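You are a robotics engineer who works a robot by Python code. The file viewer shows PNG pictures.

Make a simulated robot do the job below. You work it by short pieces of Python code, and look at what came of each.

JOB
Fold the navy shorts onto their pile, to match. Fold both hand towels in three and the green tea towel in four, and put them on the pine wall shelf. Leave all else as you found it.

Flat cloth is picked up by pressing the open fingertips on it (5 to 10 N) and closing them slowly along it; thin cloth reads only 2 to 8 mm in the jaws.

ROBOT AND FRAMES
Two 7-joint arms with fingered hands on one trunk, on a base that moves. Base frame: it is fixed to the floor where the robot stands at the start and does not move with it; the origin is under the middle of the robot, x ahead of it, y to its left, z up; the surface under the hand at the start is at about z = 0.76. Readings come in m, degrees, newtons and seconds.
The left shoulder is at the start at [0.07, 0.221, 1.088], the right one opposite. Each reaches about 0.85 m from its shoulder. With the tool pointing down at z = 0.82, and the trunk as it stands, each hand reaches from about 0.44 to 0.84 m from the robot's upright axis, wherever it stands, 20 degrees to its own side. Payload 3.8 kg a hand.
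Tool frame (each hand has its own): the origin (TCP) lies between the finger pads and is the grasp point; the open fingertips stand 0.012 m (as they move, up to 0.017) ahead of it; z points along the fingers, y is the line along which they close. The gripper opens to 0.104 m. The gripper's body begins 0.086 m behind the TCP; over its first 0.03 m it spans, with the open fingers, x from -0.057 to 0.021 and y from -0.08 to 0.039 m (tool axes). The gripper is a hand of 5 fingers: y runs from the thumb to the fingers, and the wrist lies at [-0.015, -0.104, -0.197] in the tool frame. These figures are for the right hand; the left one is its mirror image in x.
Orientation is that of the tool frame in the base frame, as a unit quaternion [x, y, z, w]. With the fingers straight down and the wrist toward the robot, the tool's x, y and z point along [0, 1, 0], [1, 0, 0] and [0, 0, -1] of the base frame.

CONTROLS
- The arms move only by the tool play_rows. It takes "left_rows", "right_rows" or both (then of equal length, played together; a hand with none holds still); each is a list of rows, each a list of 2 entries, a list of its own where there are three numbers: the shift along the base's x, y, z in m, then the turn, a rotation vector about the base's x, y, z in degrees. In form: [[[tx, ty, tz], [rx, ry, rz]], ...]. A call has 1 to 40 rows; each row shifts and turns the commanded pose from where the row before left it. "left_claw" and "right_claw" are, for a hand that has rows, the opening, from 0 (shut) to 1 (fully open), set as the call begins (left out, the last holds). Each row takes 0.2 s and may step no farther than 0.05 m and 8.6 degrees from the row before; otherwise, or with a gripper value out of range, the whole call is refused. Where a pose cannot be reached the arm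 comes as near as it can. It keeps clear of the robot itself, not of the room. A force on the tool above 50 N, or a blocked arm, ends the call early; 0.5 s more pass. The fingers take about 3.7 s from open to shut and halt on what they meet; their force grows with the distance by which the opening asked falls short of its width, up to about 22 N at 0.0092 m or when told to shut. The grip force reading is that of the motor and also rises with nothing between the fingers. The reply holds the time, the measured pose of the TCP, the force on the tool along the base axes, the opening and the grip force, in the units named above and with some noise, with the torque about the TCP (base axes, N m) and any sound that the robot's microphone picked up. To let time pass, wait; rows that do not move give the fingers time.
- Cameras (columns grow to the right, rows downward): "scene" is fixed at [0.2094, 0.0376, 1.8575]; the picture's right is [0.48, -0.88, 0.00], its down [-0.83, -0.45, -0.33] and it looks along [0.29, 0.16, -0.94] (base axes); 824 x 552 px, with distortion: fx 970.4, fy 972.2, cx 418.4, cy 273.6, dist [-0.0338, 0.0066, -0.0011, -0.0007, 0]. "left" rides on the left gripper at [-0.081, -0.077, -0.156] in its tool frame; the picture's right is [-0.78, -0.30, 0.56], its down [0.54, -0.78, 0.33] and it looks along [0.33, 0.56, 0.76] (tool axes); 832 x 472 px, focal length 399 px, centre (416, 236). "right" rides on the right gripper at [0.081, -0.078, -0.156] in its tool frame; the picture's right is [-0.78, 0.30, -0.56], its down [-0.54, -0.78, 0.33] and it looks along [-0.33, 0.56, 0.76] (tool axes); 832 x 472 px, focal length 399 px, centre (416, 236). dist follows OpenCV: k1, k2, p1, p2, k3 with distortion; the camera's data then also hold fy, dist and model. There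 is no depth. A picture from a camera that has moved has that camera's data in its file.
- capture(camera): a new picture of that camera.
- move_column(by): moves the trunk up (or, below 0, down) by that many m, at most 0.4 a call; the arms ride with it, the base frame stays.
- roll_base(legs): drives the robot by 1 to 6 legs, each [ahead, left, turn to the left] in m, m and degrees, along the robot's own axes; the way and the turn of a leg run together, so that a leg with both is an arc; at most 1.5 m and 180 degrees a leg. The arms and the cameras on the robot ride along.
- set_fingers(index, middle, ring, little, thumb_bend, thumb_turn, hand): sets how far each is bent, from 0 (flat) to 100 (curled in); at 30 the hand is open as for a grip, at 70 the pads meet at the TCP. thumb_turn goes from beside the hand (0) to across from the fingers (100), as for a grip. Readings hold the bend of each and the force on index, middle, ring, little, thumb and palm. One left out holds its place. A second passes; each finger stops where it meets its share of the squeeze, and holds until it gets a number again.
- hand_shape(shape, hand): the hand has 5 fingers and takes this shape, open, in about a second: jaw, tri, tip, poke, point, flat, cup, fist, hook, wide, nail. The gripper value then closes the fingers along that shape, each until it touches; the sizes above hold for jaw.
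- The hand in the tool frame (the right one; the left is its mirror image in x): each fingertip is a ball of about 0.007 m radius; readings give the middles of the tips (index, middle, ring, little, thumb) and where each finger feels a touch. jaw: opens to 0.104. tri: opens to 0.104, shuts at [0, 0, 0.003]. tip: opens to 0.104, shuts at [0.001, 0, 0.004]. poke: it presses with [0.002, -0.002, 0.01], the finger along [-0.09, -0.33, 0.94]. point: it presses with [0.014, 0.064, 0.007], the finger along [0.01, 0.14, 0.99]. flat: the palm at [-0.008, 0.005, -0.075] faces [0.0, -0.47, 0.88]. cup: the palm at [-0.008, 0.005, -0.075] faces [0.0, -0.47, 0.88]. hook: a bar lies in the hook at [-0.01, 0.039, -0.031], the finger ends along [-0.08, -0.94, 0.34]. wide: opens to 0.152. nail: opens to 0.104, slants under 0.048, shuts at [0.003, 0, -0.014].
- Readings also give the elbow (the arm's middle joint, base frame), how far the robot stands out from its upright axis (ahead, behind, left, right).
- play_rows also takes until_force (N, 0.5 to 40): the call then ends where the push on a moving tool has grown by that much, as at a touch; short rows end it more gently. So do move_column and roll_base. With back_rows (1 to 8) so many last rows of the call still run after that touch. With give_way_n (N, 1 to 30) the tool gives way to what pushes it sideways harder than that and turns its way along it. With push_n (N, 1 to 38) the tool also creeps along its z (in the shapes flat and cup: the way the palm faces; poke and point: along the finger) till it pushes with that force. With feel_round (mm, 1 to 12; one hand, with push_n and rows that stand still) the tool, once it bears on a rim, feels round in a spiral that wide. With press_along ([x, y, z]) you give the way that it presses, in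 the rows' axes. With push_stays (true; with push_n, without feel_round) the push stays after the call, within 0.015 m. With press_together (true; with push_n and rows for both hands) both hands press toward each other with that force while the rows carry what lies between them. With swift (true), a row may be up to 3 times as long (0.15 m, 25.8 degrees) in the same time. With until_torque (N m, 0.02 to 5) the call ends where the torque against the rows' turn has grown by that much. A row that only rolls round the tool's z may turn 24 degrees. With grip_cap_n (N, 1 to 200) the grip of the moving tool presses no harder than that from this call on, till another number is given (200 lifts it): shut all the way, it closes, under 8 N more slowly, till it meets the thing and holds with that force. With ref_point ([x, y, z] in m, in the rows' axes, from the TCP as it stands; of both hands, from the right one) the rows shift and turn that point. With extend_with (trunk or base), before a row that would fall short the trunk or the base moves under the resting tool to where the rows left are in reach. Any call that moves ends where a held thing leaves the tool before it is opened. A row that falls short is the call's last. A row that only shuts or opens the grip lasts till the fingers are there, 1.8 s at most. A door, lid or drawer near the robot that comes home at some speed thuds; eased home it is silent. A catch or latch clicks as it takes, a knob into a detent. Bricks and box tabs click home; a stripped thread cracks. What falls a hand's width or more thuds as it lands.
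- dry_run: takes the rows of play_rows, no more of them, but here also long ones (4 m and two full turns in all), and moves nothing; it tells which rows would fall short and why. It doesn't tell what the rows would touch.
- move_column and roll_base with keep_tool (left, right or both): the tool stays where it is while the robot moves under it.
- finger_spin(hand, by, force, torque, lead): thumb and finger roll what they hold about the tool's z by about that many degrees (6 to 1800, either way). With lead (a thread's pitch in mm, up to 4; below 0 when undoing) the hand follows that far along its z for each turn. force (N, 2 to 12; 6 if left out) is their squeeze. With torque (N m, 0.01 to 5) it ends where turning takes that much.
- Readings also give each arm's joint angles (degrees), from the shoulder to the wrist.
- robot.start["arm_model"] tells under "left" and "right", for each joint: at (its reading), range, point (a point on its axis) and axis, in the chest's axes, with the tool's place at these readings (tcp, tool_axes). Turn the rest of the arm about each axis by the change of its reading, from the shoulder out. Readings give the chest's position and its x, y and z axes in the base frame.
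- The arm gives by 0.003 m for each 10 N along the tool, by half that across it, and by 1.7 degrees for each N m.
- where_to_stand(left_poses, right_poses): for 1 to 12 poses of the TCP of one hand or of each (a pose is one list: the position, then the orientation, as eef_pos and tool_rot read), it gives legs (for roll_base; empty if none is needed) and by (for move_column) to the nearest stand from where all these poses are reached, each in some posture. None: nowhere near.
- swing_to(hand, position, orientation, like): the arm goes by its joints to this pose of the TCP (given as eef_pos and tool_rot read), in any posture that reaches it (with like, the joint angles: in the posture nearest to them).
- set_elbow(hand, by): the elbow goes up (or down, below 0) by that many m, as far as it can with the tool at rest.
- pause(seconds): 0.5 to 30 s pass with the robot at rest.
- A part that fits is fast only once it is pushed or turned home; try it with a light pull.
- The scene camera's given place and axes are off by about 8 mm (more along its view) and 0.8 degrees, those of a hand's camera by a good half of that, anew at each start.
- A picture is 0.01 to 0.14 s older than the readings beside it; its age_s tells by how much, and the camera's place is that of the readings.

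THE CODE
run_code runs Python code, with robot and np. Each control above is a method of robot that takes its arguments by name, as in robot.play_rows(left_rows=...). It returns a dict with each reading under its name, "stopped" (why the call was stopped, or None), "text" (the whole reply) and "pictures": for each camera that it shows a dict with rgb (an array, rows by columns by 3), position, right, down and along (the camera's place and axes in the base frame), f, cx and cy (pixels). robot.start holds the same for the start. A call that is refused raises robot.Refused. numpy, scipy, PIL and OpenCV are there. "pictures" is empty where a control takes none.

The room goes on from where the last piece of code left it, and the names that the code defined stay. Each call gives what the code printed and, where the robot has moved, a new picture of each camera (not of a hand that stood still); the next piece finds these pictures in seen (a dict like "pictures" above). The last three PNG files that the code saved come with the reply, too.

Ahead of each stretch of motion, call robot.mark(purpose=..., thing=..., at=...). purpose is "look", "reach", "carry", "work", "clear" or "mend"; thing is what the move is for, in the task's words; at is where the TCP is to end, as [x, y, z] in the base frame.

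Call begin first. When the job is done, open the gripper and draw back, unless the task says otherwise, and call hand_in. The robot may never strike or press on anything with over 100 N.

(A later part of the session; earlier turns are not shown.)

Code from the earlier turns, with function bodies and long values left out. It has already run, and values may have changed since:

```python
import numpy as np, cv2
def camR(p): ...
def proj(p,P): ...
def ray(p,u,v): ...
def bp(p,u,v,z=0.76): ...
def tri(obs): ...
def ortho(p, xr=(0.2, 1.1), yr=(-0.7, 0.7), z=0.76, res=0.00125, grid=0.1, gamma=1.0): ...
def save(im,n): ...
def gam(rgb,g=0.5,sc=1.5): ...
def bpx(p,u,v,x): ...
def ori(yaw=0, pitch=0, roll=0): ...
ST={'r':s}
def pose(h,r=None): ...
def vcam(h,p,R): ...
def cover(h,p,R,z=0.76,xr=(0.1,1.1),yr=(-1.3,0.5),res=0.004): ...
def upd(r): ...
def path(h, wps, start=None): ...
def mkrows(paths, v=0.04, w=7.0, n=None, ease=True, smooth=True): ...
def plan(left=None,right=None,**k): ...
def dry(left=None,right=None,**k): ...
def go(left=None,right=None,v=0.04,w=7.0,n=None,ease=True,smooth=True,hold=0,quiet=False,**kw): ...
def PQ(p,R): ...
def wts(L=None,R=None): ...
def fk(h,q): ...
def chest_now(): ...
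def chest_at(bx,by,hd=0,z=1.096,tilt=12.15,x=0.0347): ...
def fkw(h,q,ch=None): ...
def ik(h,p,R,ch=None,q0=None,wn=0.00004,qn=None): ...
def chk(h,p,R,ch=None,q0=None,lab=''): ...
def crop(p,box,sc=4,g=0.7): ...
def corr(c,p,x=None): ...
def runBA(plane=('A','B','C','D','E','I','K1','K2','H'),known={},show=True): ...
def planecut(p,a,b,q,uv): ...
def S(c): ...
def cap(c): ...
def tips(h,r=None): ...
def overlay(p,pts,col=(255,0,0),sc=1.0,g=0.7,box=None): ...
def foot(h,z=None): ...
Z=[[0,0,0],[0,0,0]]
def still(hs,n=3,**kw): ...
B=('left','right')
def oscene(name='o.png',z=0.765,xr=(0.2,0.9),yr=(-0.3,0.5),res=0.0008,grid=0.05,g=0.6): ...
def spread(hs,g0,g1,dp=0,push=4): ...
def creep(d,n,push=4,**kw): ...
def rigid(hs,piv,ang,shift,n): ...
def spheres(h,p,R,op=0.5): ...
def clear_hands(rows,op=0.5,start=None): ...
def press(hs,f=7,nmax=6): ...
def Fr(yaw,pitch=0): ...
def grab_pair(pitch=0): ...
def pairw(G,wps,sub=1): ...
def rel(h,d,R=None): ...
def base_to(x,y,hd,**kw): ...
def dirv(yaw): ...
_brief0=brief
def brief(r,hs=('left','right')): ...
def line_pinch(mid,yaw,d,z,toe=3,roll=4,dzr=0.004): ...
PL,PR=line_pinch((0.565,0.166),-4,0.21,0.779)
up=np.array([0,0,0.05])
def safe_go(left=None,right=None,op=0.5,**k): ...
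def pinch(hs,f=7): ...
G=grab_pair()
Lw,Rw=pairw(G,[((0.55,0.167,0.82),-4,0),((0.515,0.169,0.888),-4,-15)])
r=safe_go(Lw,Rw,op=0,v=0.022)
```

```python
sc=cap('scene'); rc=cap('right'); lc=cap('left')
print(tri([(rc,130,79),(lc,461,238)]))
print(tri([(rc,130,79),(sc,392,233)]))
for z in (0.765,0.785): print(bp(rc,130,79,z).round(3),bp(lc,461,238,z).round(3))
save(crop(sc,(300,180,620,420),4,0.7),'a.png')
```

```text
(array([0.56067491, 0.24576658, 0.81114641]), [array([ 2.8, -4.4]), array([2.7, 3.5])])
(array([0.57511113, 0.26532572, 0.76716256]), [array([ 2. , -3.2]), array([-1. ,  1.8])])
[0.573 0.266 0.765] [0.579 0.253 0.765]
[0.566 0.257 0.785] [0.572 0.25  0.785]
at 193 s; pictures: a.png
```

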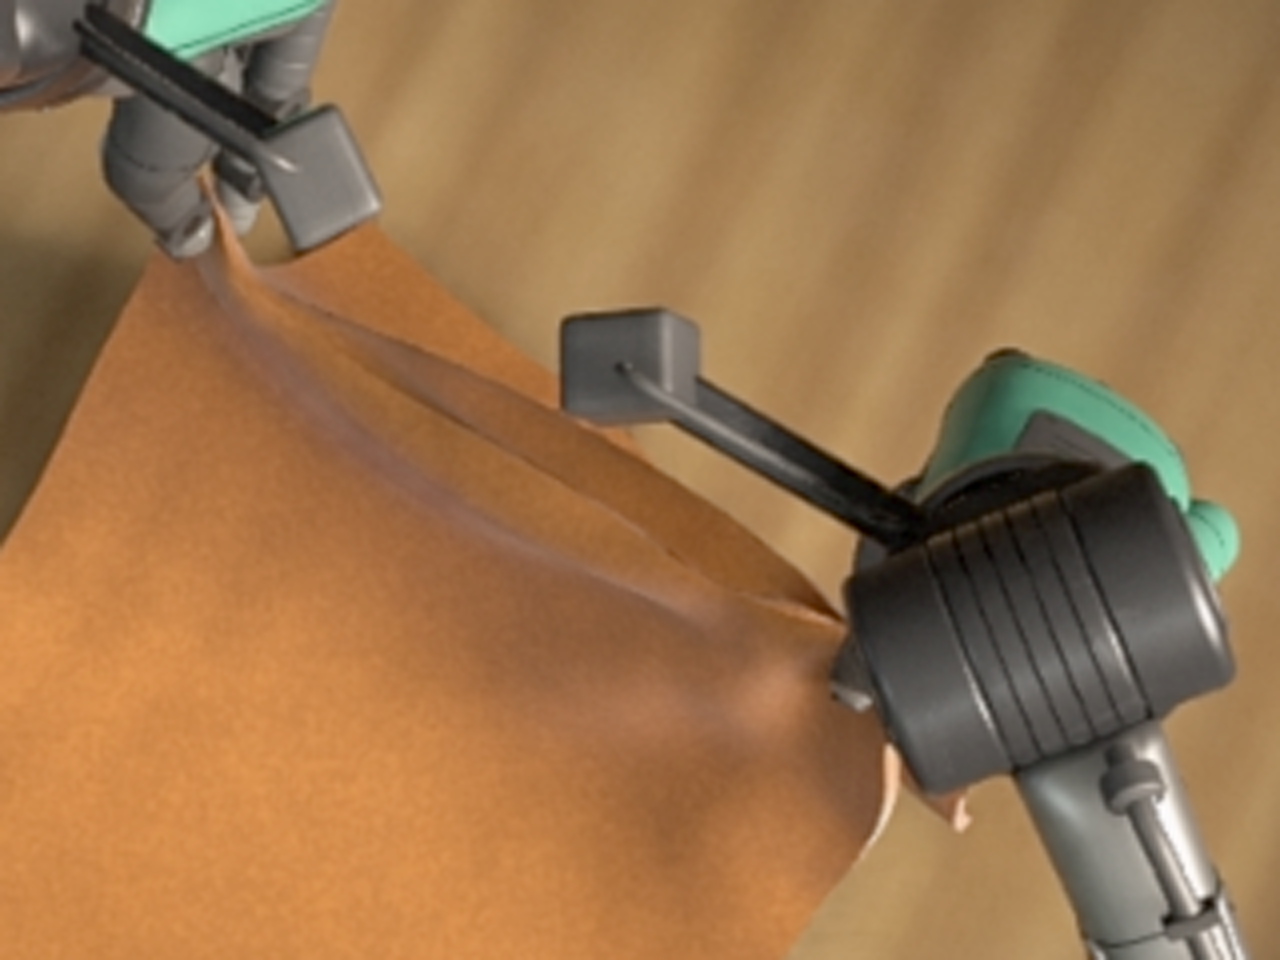

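```python
Lw,Rw=pairw(G,[((0.512,0.169,0.928),-4,-22,0.003)])
r=safe_go(Lw,Rw,op=0,v=0.02)
```

```text
hand-hand min 0.018 (row 0), shelf min 0.076 (row 3)
t=193.8 stopped=None
 l: p=[0.519, 0.2738, 0.9254] ypr=(-5,-21,-5) F=[-0.8, 0.1, 0.0] gap=0.0 g=22.1 ff=[0.0, 0.1, 0.1, 0.0, 0.1, 0.0] el=[0.2798, 0.5489, 1.08]
 r: p=[0.5059, 0.0635, 0.9305] ypr=(-3,-22,5) F=[0.4, -0.4, -0.7] gap=0.0 g=21.7 ff=[0.0, 0.0, 0.0, 0.0, 0.0, 0.1] el=[0.273, -0.1819, 1.008]
at 194 s; pictures: scene, right, left
```

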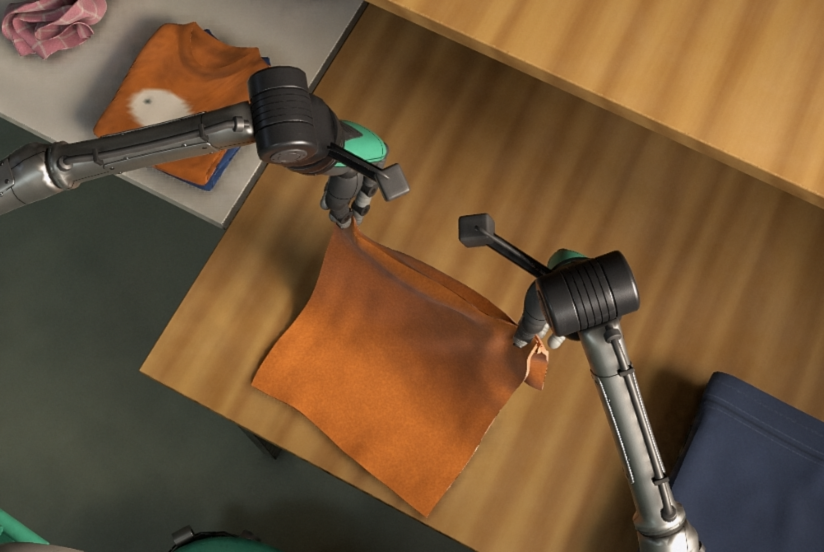

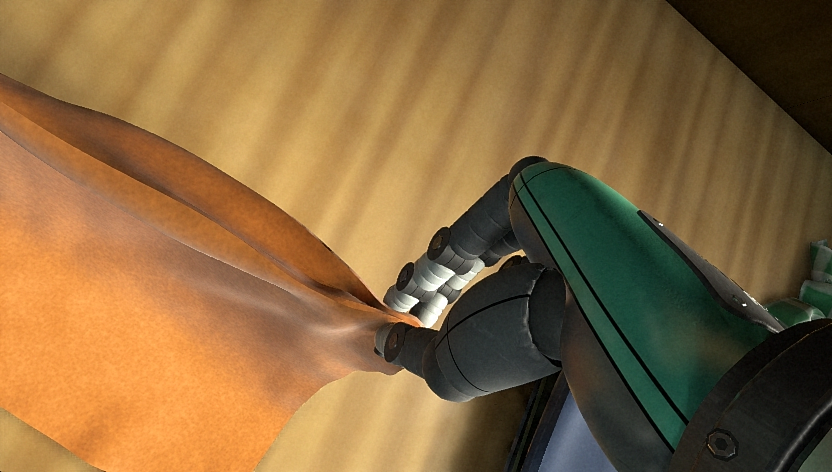

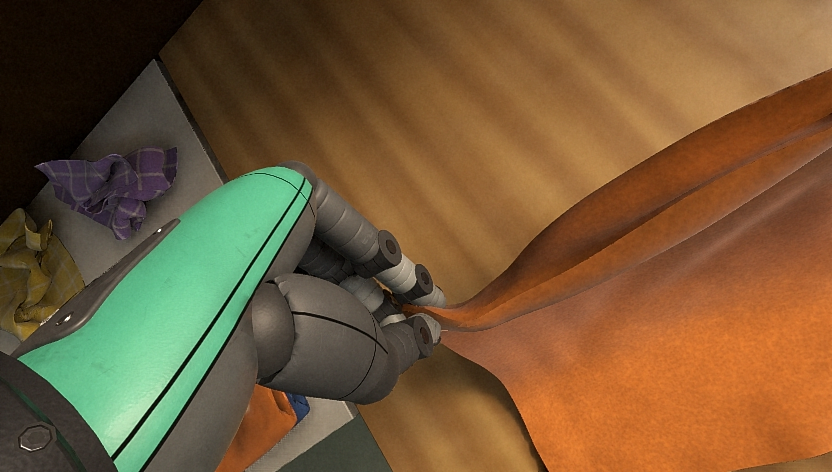

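```python
robot.mark(purpose='work',thing='orange hand towel: tuck the far third under',at=[0.62,0.058,0.79])
Lw,Rw=pairw(G,[((0.503,0.169,0.897),-4,-22,0.0),((0.545,0.166,0.876),-4,-22,0.0),((0.592,0.163,0.834),-4,-20,0.0),((0.630,0.160,0.790),-4,-15,0.0)])
r=safe_go(Lw,Rw,op=0,v=0.02)
p=oscene(z=0.768,xr=(0.25,0.8),yr=(-0.1,0.45),res=0.0006,g=0.7)
```

```text
hand-hand min 0.016 (row 2), shelf min 0.048 (row 6)
t=197.5 stopped=None
 l: p=[0.6365, 0.2639, 0.7885] ypr=(-6,-14,-5) F=[-0.9, -0.6, 0.0] gap=0.0 g=22.0 ff=[0.0, 0.0, 0.0, 0.0, 0.1, 0.1] el=[0.3099, 0.4779, 1.028]
 r: p=[0.623, 0.0563, 0.7919] ypr=(-2,-14,4) F=[0.3, 0.0, 0.2] gap=0.0 g=22.1 ff=[0.0, 0.0, 0.0, 0.0, 0.0, 0.0] el=[0.2822, -0.1329, 0.9811]
at 198 s; pictures: scene, right, left, o.png
```

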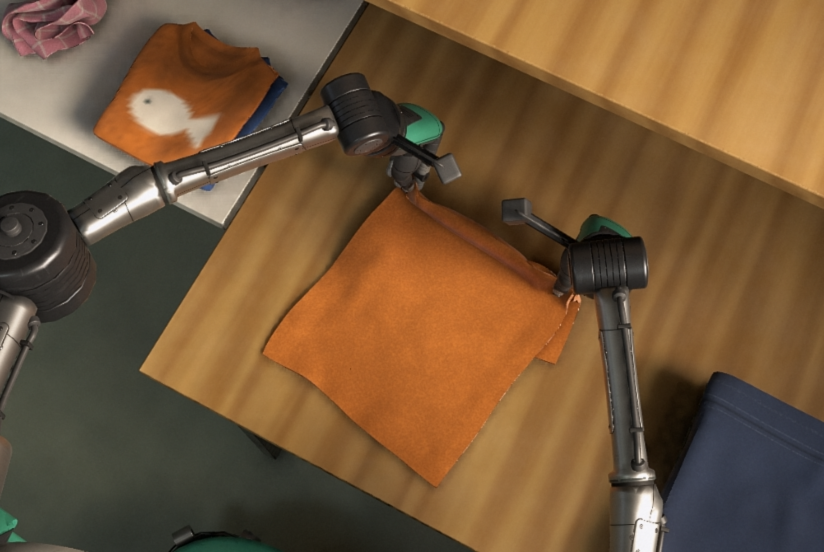

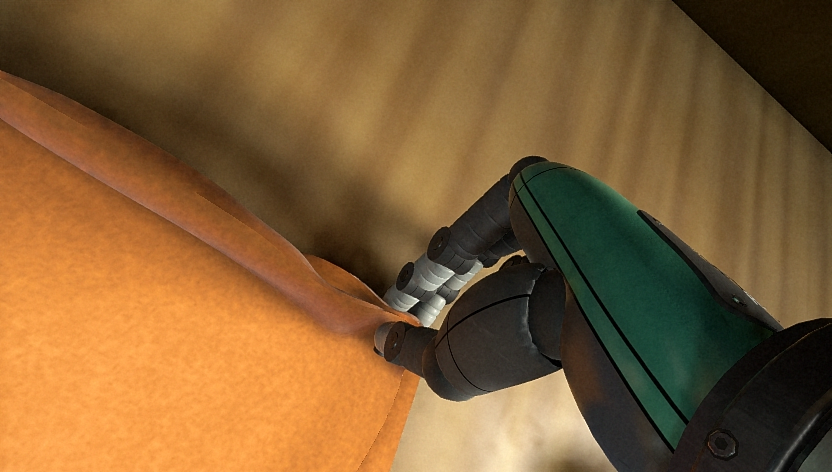

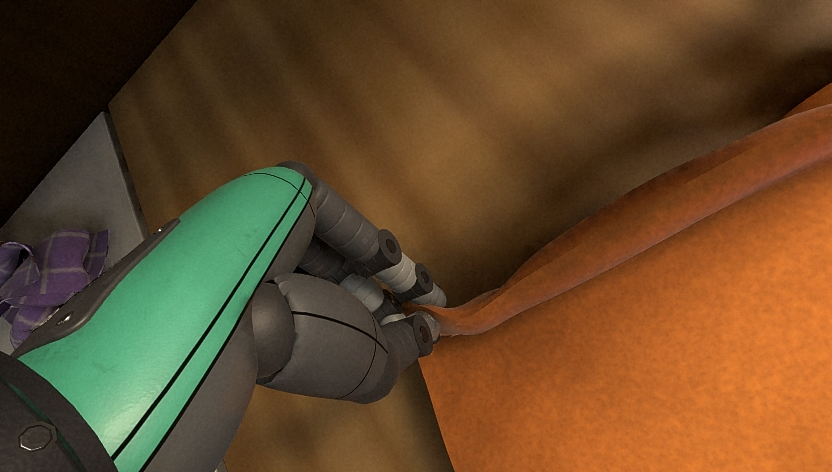

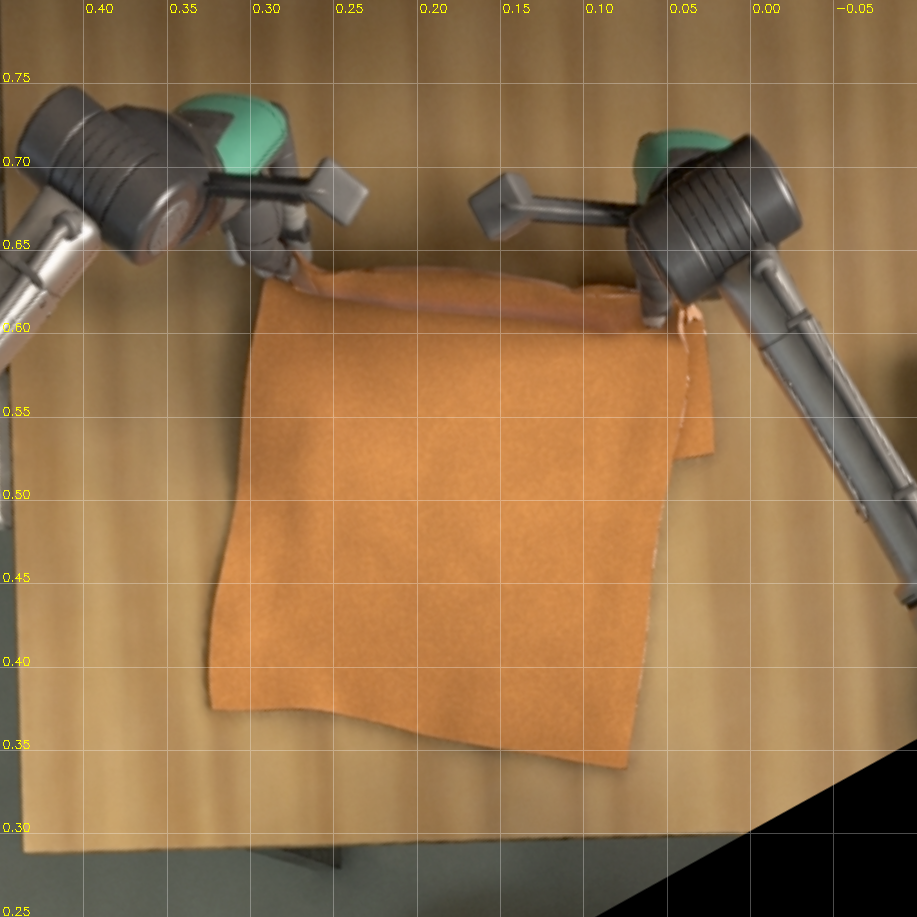

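```python
robot.mark(purpose='mend',thing='orange hand towel: skewed fold',at=[0.41,0.11,0.78])
r=go([rel('left',(0,0,0.003))],[rel('right',(0,0,0.003))],n=5,ease=False,left_claw=0.32,right_claw=0.32)
PL,PR=line_pinch((0.425,0.19),-8,0.20,0.778,toe=10,roll=2)
r=safe_go([rel('left',(0.005,0,0.05)),((0.5,0.285,0.84),ori(-16,0,-2))],[rel('right',(0.005,0,0.05)),((0.48,0.075,0.845),ori(0,0,2))],op=0.3)
p=oscene(z=0.768,xr=(0.25,0.8),yr=(-0.1,0.45),res=0.0006,g=0.7)
```

```text
t=200.4 stopped=None
 l: p=[0.6372, 0.2638, 0.7906] ypr=(-6,-14,-5) F=[-0.4, -0.3, 0.3] gap=0.0351 g=0.1 ff=[0.0, 0.0, 0.1, 0.0, 0.0, 0.0] el=[0.31, 0.4781, 1.0289]
 r: p=[0.6236, 0.0564, 0.7942] ypr=(-2,-14,5) F=[0.3, -0.7, -0.5] gap=0.0356 g=0.1 ff=[0.0, 0.0, 0.0, 0.1, 0.1, 0.0] el=[0.283, -0.133, 0.9831]
hand-hand min 0.017 (row 0), shelf min 0.036 (row 1)
t=202.4 stopped=None
 l: p=[0.4993, 0.2853, 0.8405] ypr=(-16,-0,-2) F=[0.1, 0.0, 0.1] gap=0.0351 g=0.0 ff=[0.1, 0.0, 0.1, 0.0, 0.0, 0.0] el=[0.22, 0.608, 1.049]
 r: p=[0.4793, 0.075, 0.8455] ypr=(-0,0,2) F=[0.3, -0.8, -0.3] gap=0.0356 g=0.0 ff=[0.0, 0.0, 0.1, 0.0, 0.0, 0.0] el=[0.223, -0.2269, 0.9589]
at 202 s; pictures: scene, right, left, o.png
```

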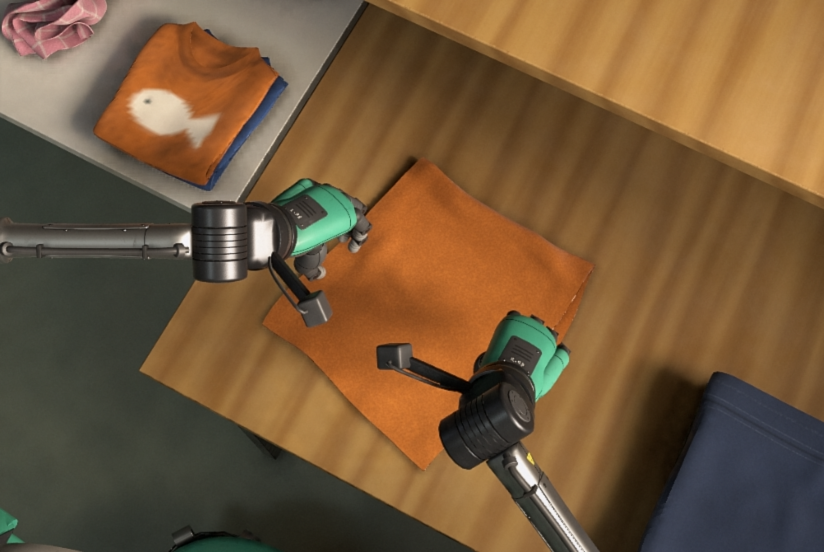

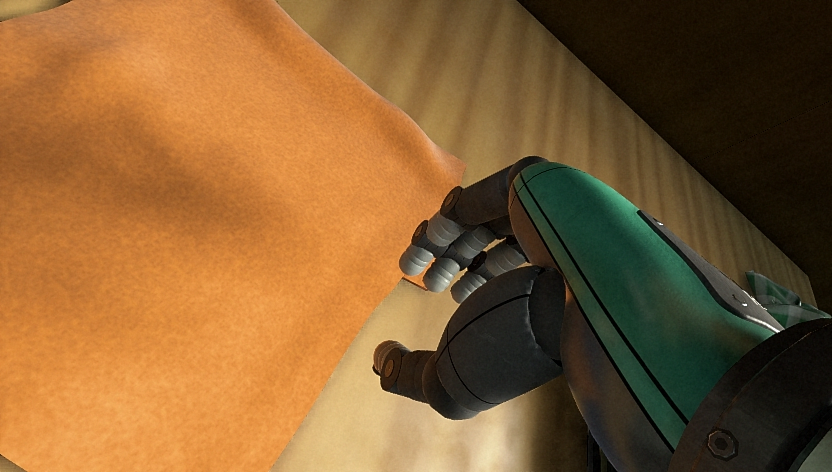

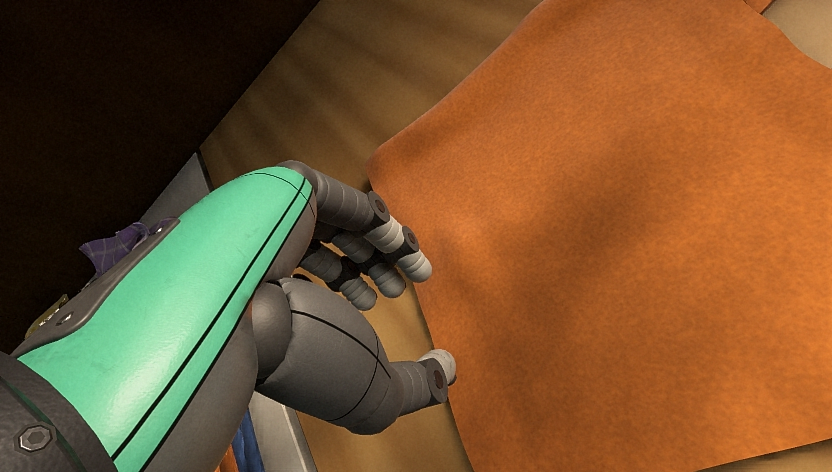

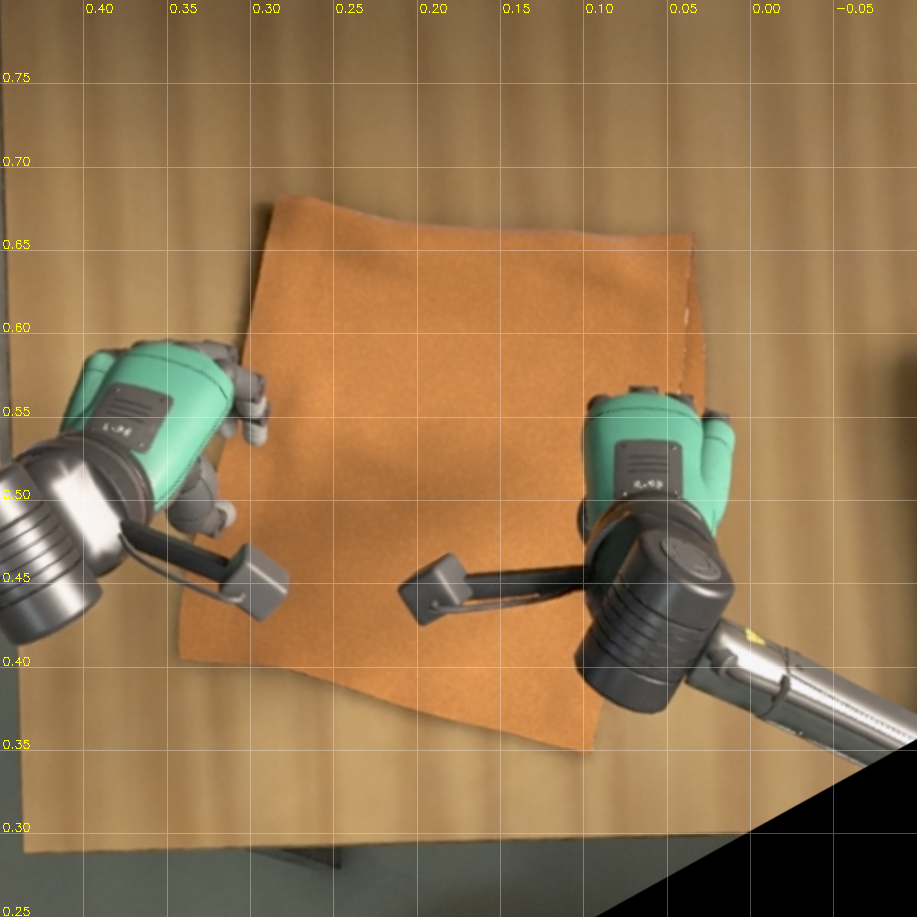

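```python
robot.mark(purpose='mend',thing='orange hand towel: slide to the table edge',at=[0.33,0.10,0.78])
PL,PR=line_pinch((0.4445,0.2025),-13,0.19,0.778,toe=12,roll=3)
r=safe_go([(PL[0]+[0.003,0,0.025],PL[1]),PL],[(PR[0]+[0.003,0,0.025],PR[1]),PR],op=0.3)
r=press(B,4)
rows=rigid(B,(0.4445,0.2025),14,(0.005,-0.015),6)
print(robot.dry_run(**rows)['text'].split('\n')[0])
r=upd(robot.play_rows(push_n=4,**rows)); brief(r)
```

```text
hand-hand min 0.017 (row 1), shelf min 0.200 (row 0)
t=203.7 stopped=None
 l: p=[0.4662, 0.294, 0.7778] ypr=(-25,1,-3) F=[-0.3, 0.0, 0.4] gap=0.0351 g=0.1 ff=[0.0, 0.0, 0.1, 0.1, 0.0, 0.1] el=[0.1911, 0.625, 1.0332]
 r: p=[0.4233, 0.1095, 0.7818] ypr=(-1,0,3) F=[-0.1, -0.2, -0.7] gap=0.0356 g=0.1 ff=[0.0, 0.0, 0.1, 0.1, 0.0, 0.0] el=[0.206, -0.2189, 0.926]
t=205.2 stopped=None
 l: p=[0.4663, 0.2938, 0.7757] ypr=(-25,1,-3) F=[-0.8, -0.4, 5.0] gap=0.0338 g=0.1 ff=[0.0, 0.0, 0.1, 0.0, 0.0, 0.0] el=[0.1908, 0.625, 1.032]
 r: p=[0.4241, 0.1109, 0.7786] ypr=(-1,0,3) F=[1.4, -0.7, 4.2] gap=0.0291 g=0.8 ff=[0.0, 0.0, 0.0, 0.1, 0.1, 0.0] el=[0.2051, -0.2179, 0.925]
every row is in reach
t=206.9 stopped=None
 l: p=[0.4489, 0.2828, 0.7761] ypr=(-11,1,-3) F=[0.9, -0.1, 4.4] gap=0.0325 g=0.1 ff=[0.0, 0.1, 0.1, 0.0, 0.0, 0.0] el=[0.199, 0.6171, 1.0201]
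 r: p=[0.4507, 0.0944, 0.7782] ypr=(13,1,3) F=[-1.4, -0.1, 4.0] gap=0.0286 g=0.3 ff=[0.0, 0.0, 0.0, 0.0, 0.0, 0.0] el=[0.197, -0.2431, 0.942]
at 207 s; pictures: scene, right, left
```

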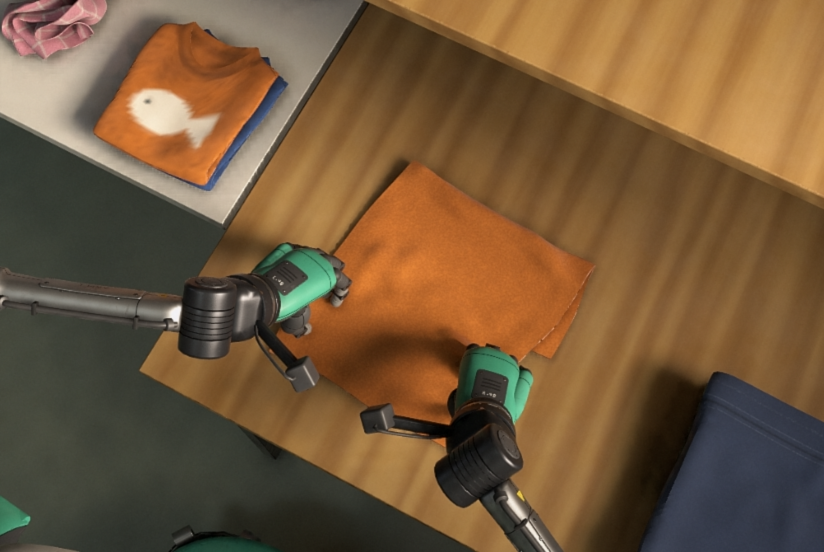

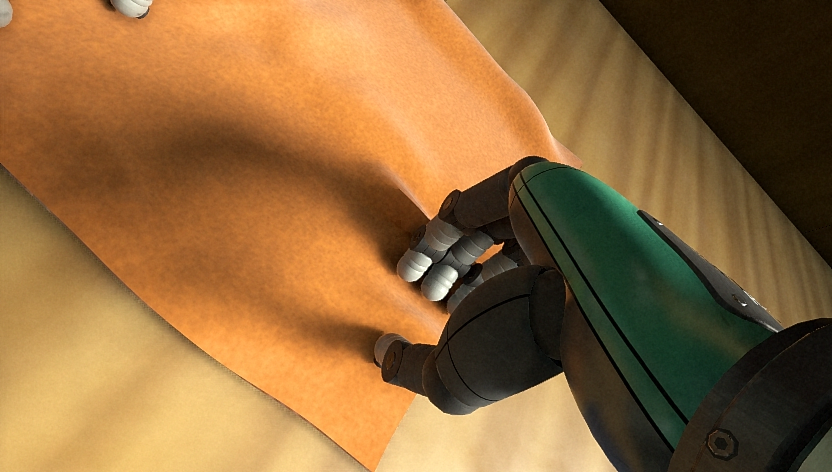

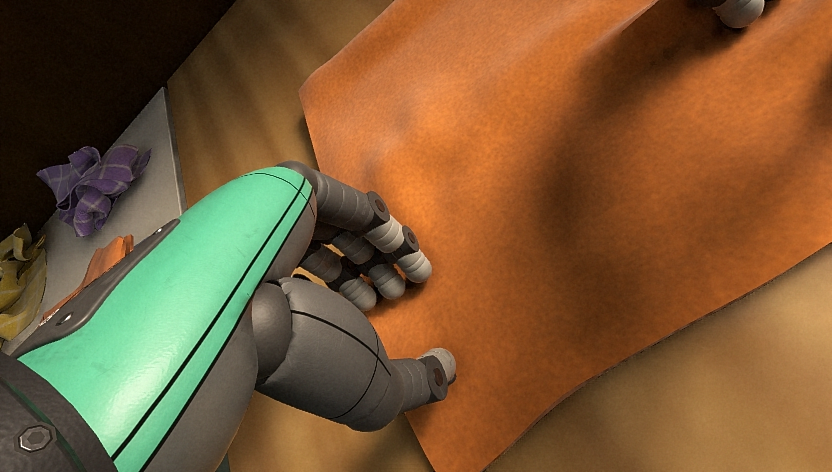

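```python
bx,by,hd=ST['r']['robot x, y, heading']
r=base_to(bx-0.118,by,hd)
p=oscene(z=0.768,xr=(0.2,0.75),yr=(-0.1,0.45),res=0.0006,g=0.7)
```

```text
t=208.4 stopped=None
 l: p=[0.3324, 0.2821, 0.7758] ypr=(-11,1,-3) F=[-0.7, 0.1, 3.8] gap=0.0343 g=0.0 ff=[0.1, 0.1, 0.0, 0.0, 0.0, 0.0] el=[0.0829, 0.617, 1.0201]
 r: p=[0.3353, 0.0938, 0.7782] ypr=(13,1,3) F=[0.0, 0.0, 4.7] gap=0.0286 g=0.3 ff=[0.0, 0.0, 0.1, 0.0, 0.0, 0.0] el=[0.0819, -0.2429, 0.9419]
base [-0.1566, 0.1601, -3.0] [0.55, 0.35, 0.53, 0.46]
at 209 s; pictures: scene, right, left, o.png
```

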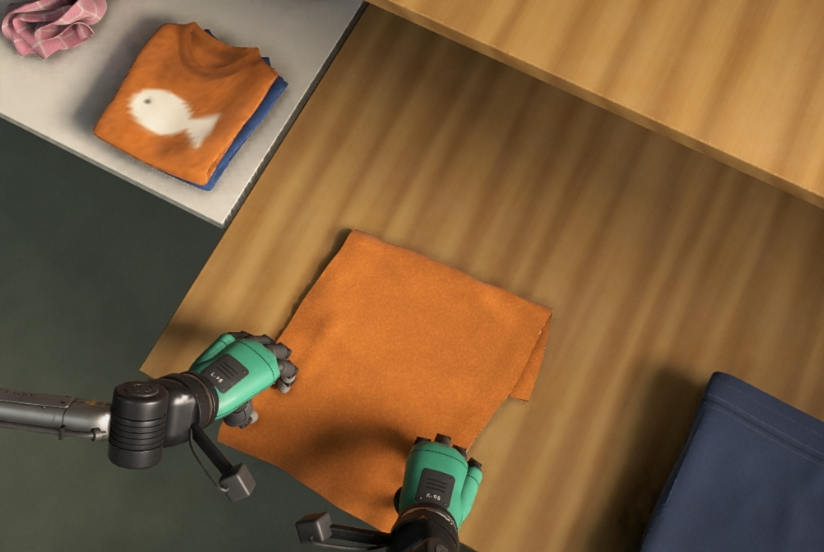

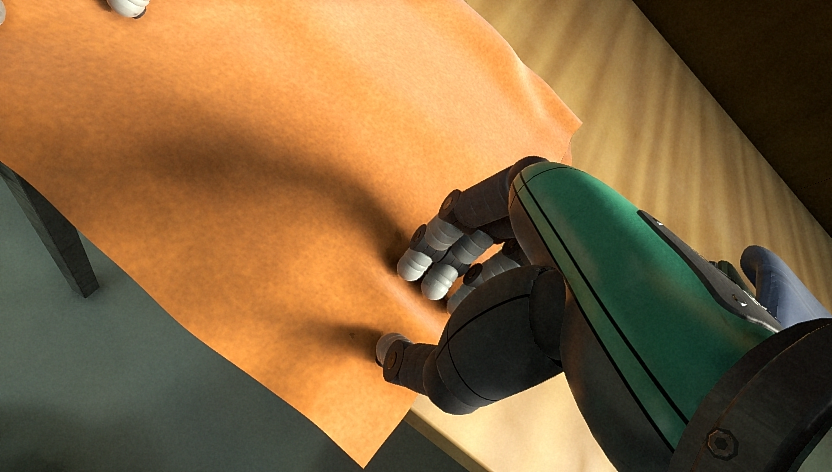

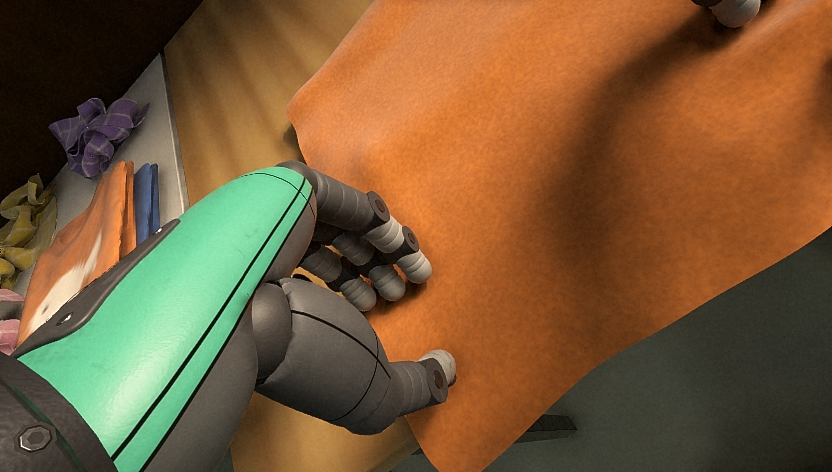

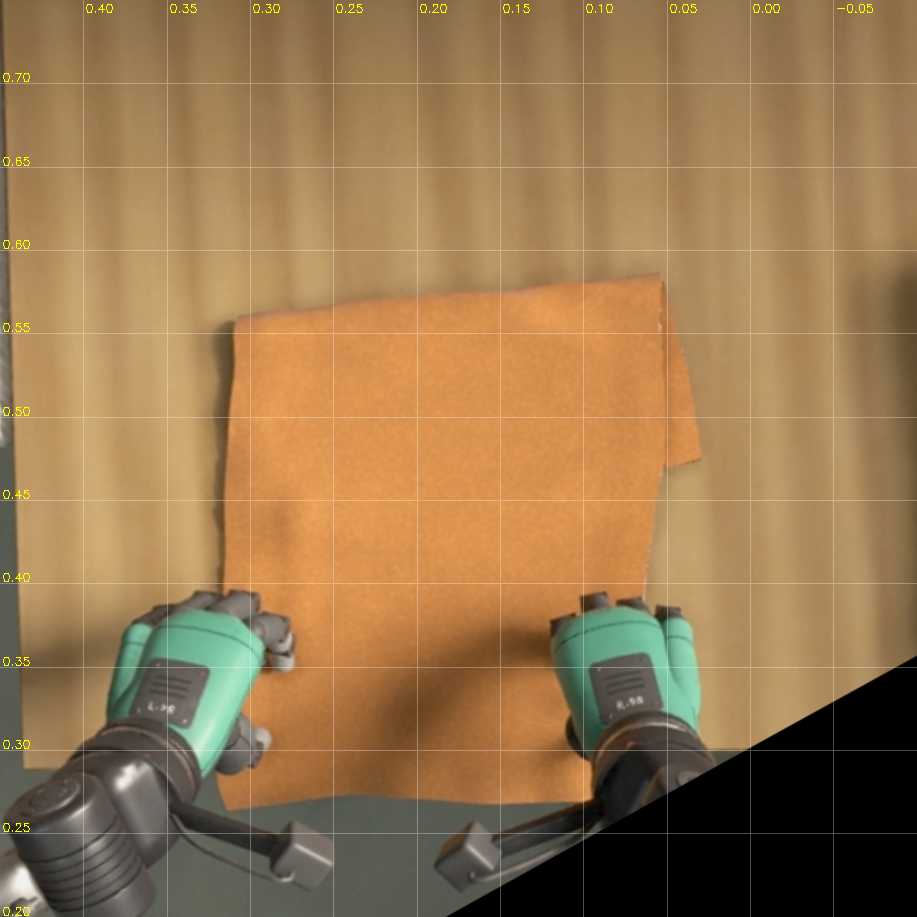

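```python
k=dict(xr=(0.22,0.45),yr=(0.0,0.4),z=0.7616,res=0.0004,grid=0.02,gamma=0.7)
save(np.vstack([ortho(cap('left'),**k),ortho(cap('right'),**k)]),'a.png')
```

```text
at 209 s; pictures: a.png
```

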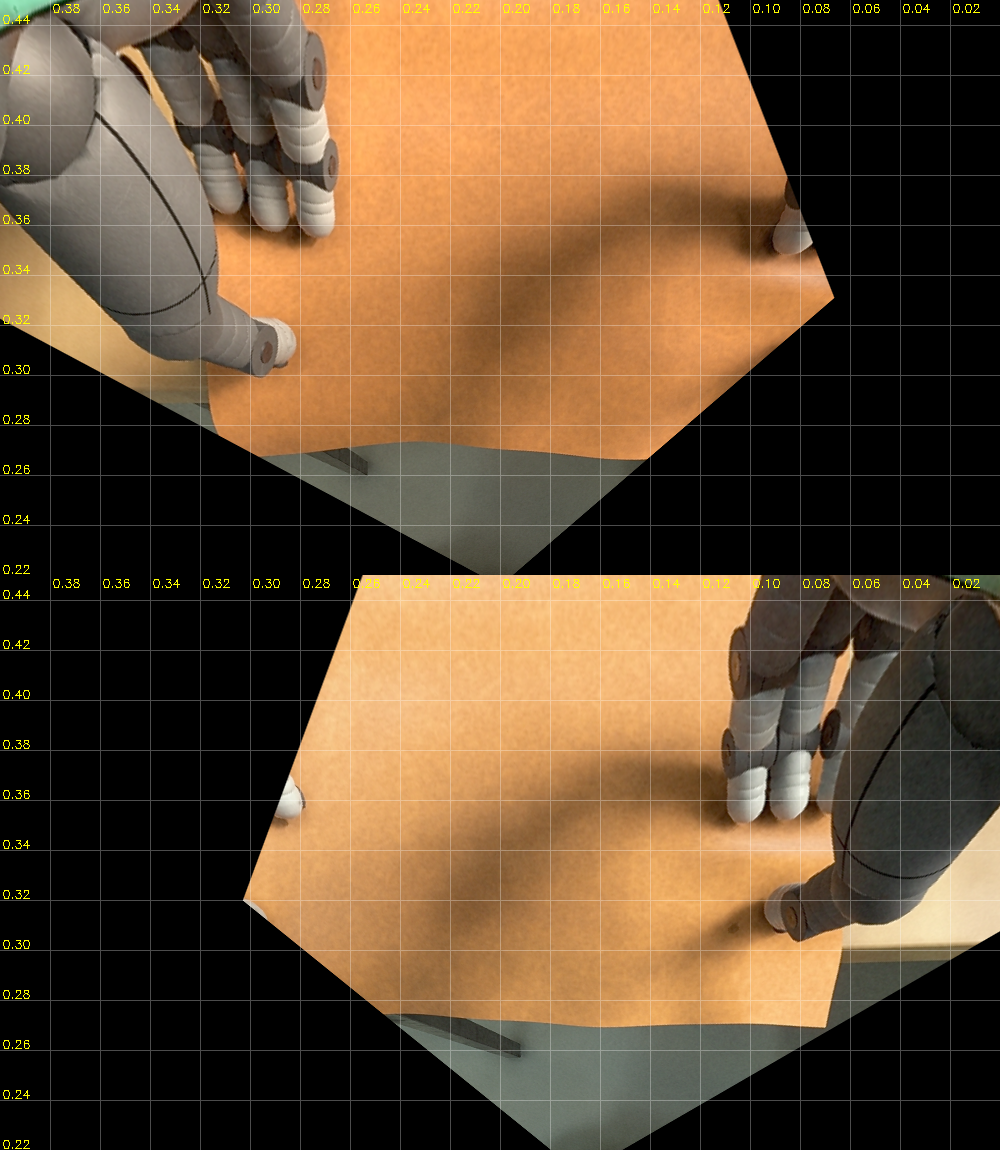

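```python
def edge_clamp(mid,yaw,d,z,pitch=65,toe=3,roll=8,dzr=0.002):
    v=dirv(yaw+90); M=np.r_[mid,z]; F=Fr(yaw,pitch)
    return (M+v*d/2,F*ori(-toe,0,-roll)),(M-v*d/2+[0,0,dzr],F*ori(toe,0,roll))
CL,CR=edge_clamp((0.2825,0.191),1.8,0.194,0.762)
robot.mark(purpose='reach',thing='orange hand towel, near corners',at=CR[0].round(3).tolist())
r=upd(robot.play_rows(left_rows=[[[-0.0035,0,0],[0,0,0]]]*2+[[[0,0,0.014],[0,0,0]]]*2,right_rows=[[[-0.003,0,0],[0,0,0]]]*2+[[[0,0,0.014],[0,0,0]]]*2)); brief(r)
r=base_to(-0.245,0.185,0)
bk=np.array([-0.05,0,0.004])
r=safe_go([(CL[0]+bk,CL[1])],[(CR[0]+bk,CR[1])],op=0.55,left_claw=0.55,right_claw=0.55)
print(r['left_joint angles'],r['right_joint angles'])
for h in B: save(overlay(cap(h),tips(h)-bk,sc=1.3,g=0.8),h+'.png')
```

```text
t=210.4 stopped=None
 l: p=[0.3264, 0.2827, 0.8033] ypr=(-11,1,-3) F=[-0.3, 0.0, -0.3] gap=0.0346 g=0.1 ff=[0.0, 0.0, 0.0, 0.1, 0.0, 0.0] el=[0.0799, 0.6208, 1.0291]
 r: p=[0.3305, 0.0937, 0.8063] ypr=(13,0,3) F=[0.2, -0.7, -0.9] gap=0.0328 g=0.0 ff=[0.1, 0.0, 0.1, 0.1, 0.0, 0.0] el=[0.0859, -0.245, 0.95]
t=212.4 stopped=None
 l: p=[0.2324, 0.3328, 0.8024] ypr=(-8,1,-3) F=[-0.4, -0.1, 0.0] gap=0.0346 g=0.0 ff=[0.0, 0.1, 0.1, 0.0, 0.0, 0.0] el=[-0.032, 0.6579, 1.028]
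 r: p=[0.2465, 0.1445, 0.8053] ypr=(16,0,3) F=[0.5, -0.7, -0.5] gap=0.0341 g=0.0 ff=[0.0, 0.2, 0.0, 0.0, 0.0, 0.1] el=[0.0201, -0.2071, 0.9491]
base [-0.2431, 0.1868, 0.1] [0.55, 0.37, 0.54, 0.46]
hand-hand min 0.023 (row 0), shelf min 0.413 (row 0)
t=215.0 stopped=None
 l: p=[0.2287, 0.2877, 0.7666] ypr=(-7,65,-1) F=[-0.3, 0.0, 0.1] gap=0.0567 g=0.0 ff=[0.0, 0.0, 0.1, 0.1, 0.0, 0.1] el=[-0.058, 0.6109, 0.9099]
 r: p=[0.2347, 0.0949, 0.7683] ypr=(11,65,1) F=[0.3, -0.6, -0.5] gap=0.0559 g=0.1 ff=[0.0, 0.1, 0.0, 0.0, 0.0, 0.0] el=[-0.1021, -0.2381, 0.889]
[46.3, 49.4, -96.0, 114.2, -75.2, -80.2, 117.9] [29.9, 49.7, -76.2, 113.9, -83.5, -65.9, 118.1]
at 215 s; pictures: scene, right, left, left.png, right.png
```

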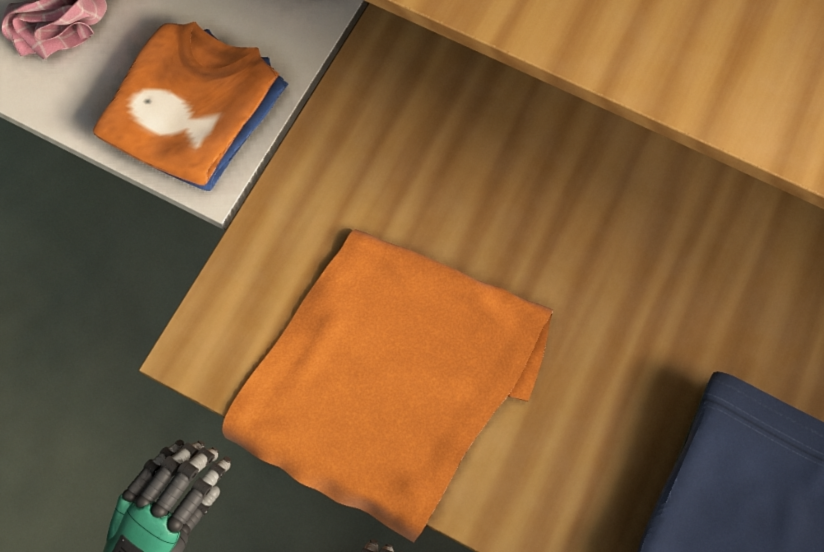

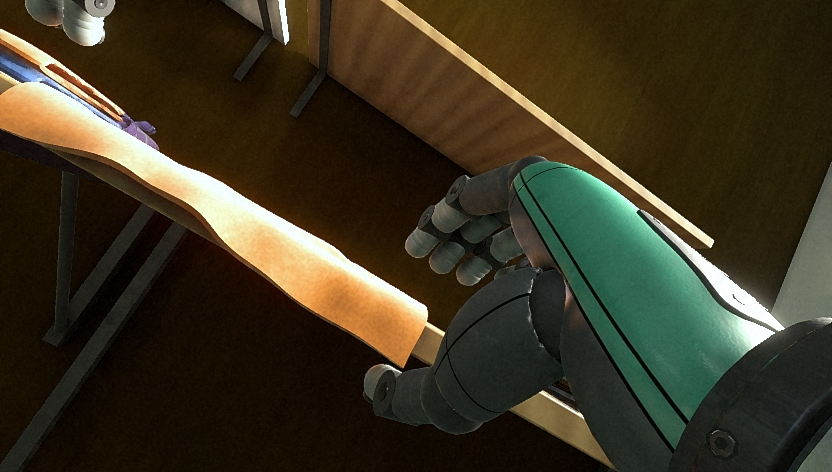

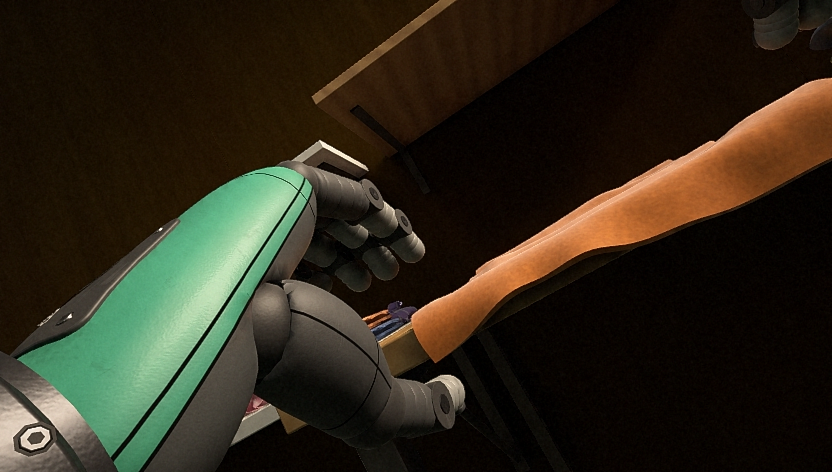

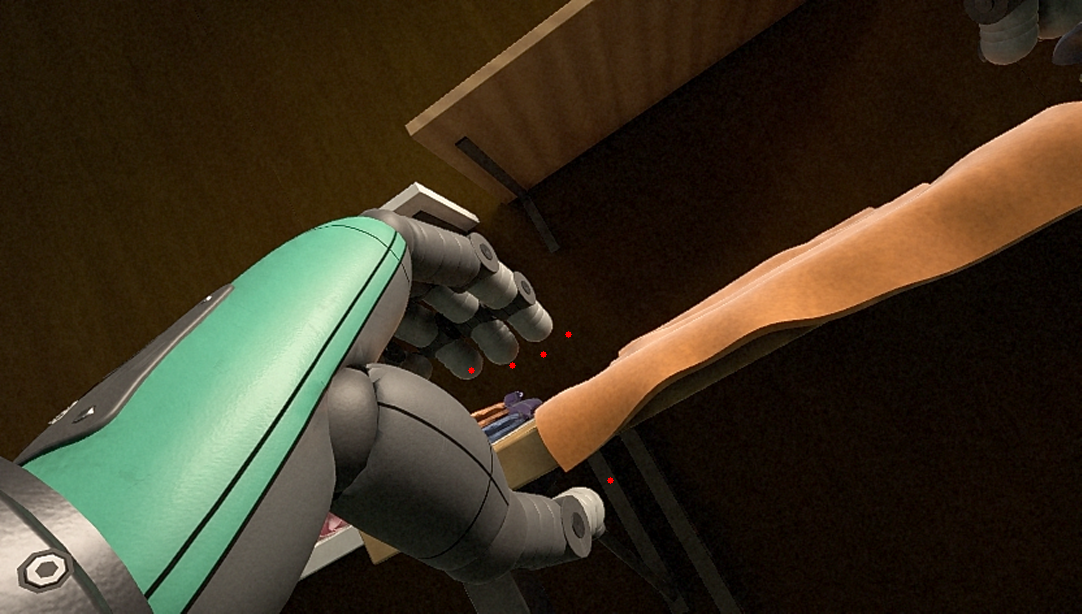

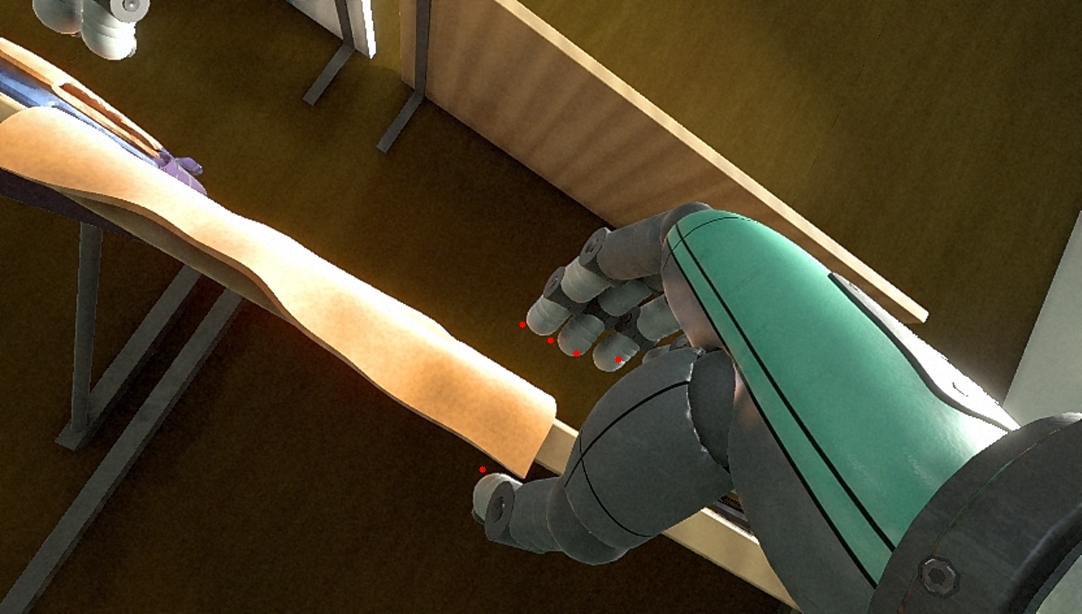

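```python
sc=cap('scene'); rc=cap('right'); lc=cap('left')
print('L',tri([(lc,436,363),(sc,224,437)])); print('R',tri([(rc,403,367),(sc,414,540)]))
# table top edge height as the hand cameras see it
print(bpx(lc,385,347,0.2925).round(4),bpx(lc,412,330,0.2925).round(4),bpx(lc,400,376,0.2925).round(4)); print(bpx(rc,429,323,0.299).round(4),bpx(rc,413,353,0.299).round(4))
save(np.hstack([crop(lc,(350,280,500,430),5,0.6),crop(rc,(340,270,490,420),5,0.9)]),'a.png')
print('pine left end',bpx(lc,312,97,0.63).round(3))
```

```text
L (array([0.27477458, 0.3116874 , 0.73922206]), [array([-7.1,  2.2]), array([3.8, 0.8])])
R (array([0.2802238 , 0.07000983, 0.73310164]), [array([1.4, 0.9]), array([-0.6, -0.6])])
[0.2925 0.3394 0.7604] [0.2925 0.3172 0.7614] [0.2925 0.3395 0.7397]
[0.299  0.0643 0.7624] [0.299  0.0639 0.7412]
pine left end [0.63  0.404 1.173]
at 215 s; pictures: a.png
```

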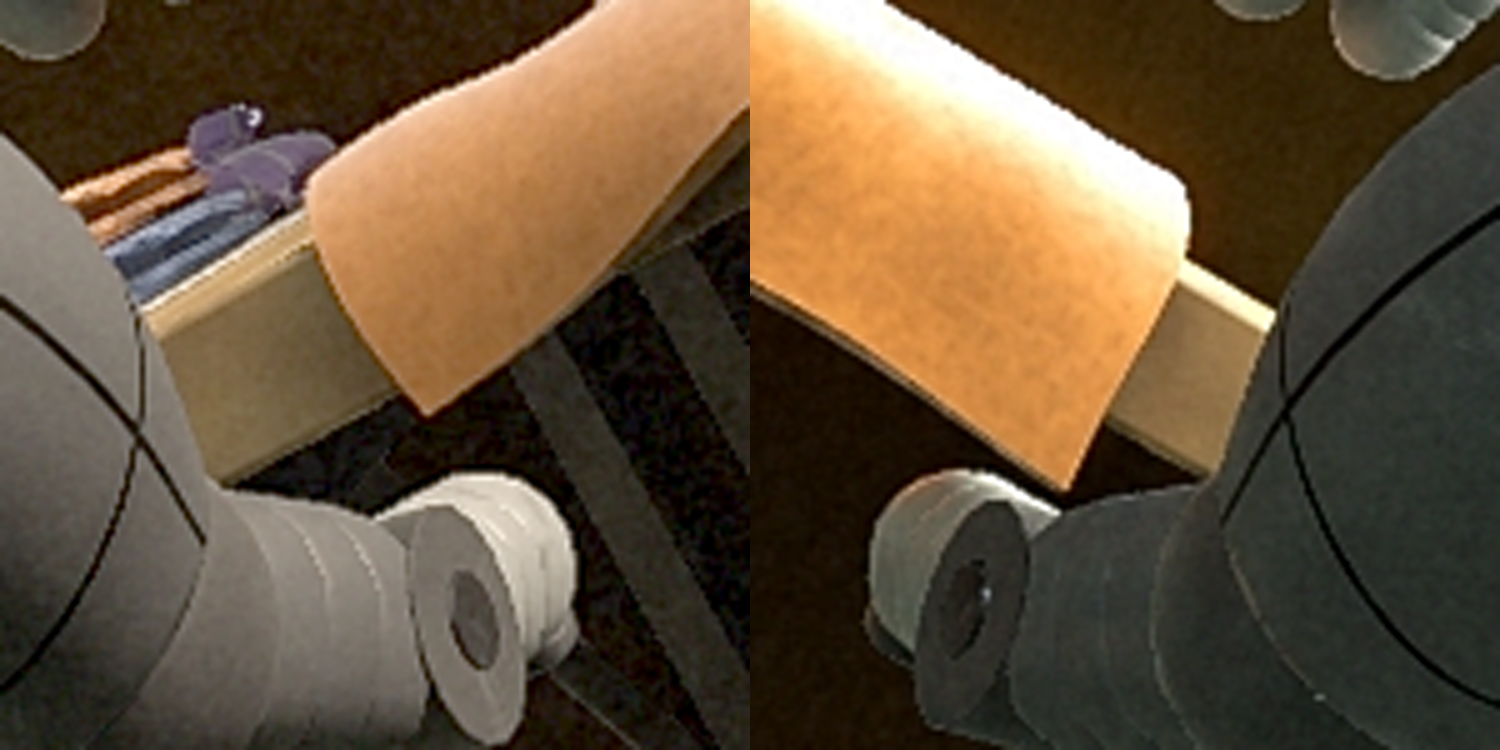

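```python
CL,CR=edge_clamp((0.2835,0.191),1.9,0.194,0.757,pitch=84,dzr=0.0)
print(CL[0],CR[0])
r=safe_go([(CL[0]+[-0.04,0,-0.002],CL[1]),CL],[(CR[0]+[-0.04,0,-0.002],CR[1]),CR],op=0.7,left_claw=0.68,right_claw=0.68,v=0.02,w=6)
print(tips('left')[4],tips('right')[4])
save(np.hstack([crop(cap('left'),(300,200,560,472),2.5,0.6),crop(cap('right'),(272,200,532,472),2.5,0.9)]),'a.png')
```

```text
[0.28028395 0.28794667 0.757     ] [0.28671605 0.09405333 0.757     ]
hand-hand min 0.025 (row 0), shelf min 0.469 (row 6)
t=216.8 stopped=None
 l: p=[0.28, 0.2881, 0.7578] ypr=(-7,83,2) F=[-0.7, 0.0, 0.5] gap=0.0699 g=0.0 ff=[0.0, 0.0, 0.1, 0.1, 0.1, 0.1] el=[-0.0309, 0.5643, 0.8852]
 r: p=[0.2874, 0.0934, 0.7574] ypr=(10,83,-2) F=[0.1, -0.6, -0.3] gap=0.0689 g=0.1 ff=[0.0, 0.0, 0.1, 0.1, 0.0, 0.0] el=[-0.0689, -0.1871, 0.86]
[0.27808282 0.29016299 0.71510095] [0.28618686 0.09141829 0.71472728]
at 217 s; pictures: scene, right, left, a.png
```

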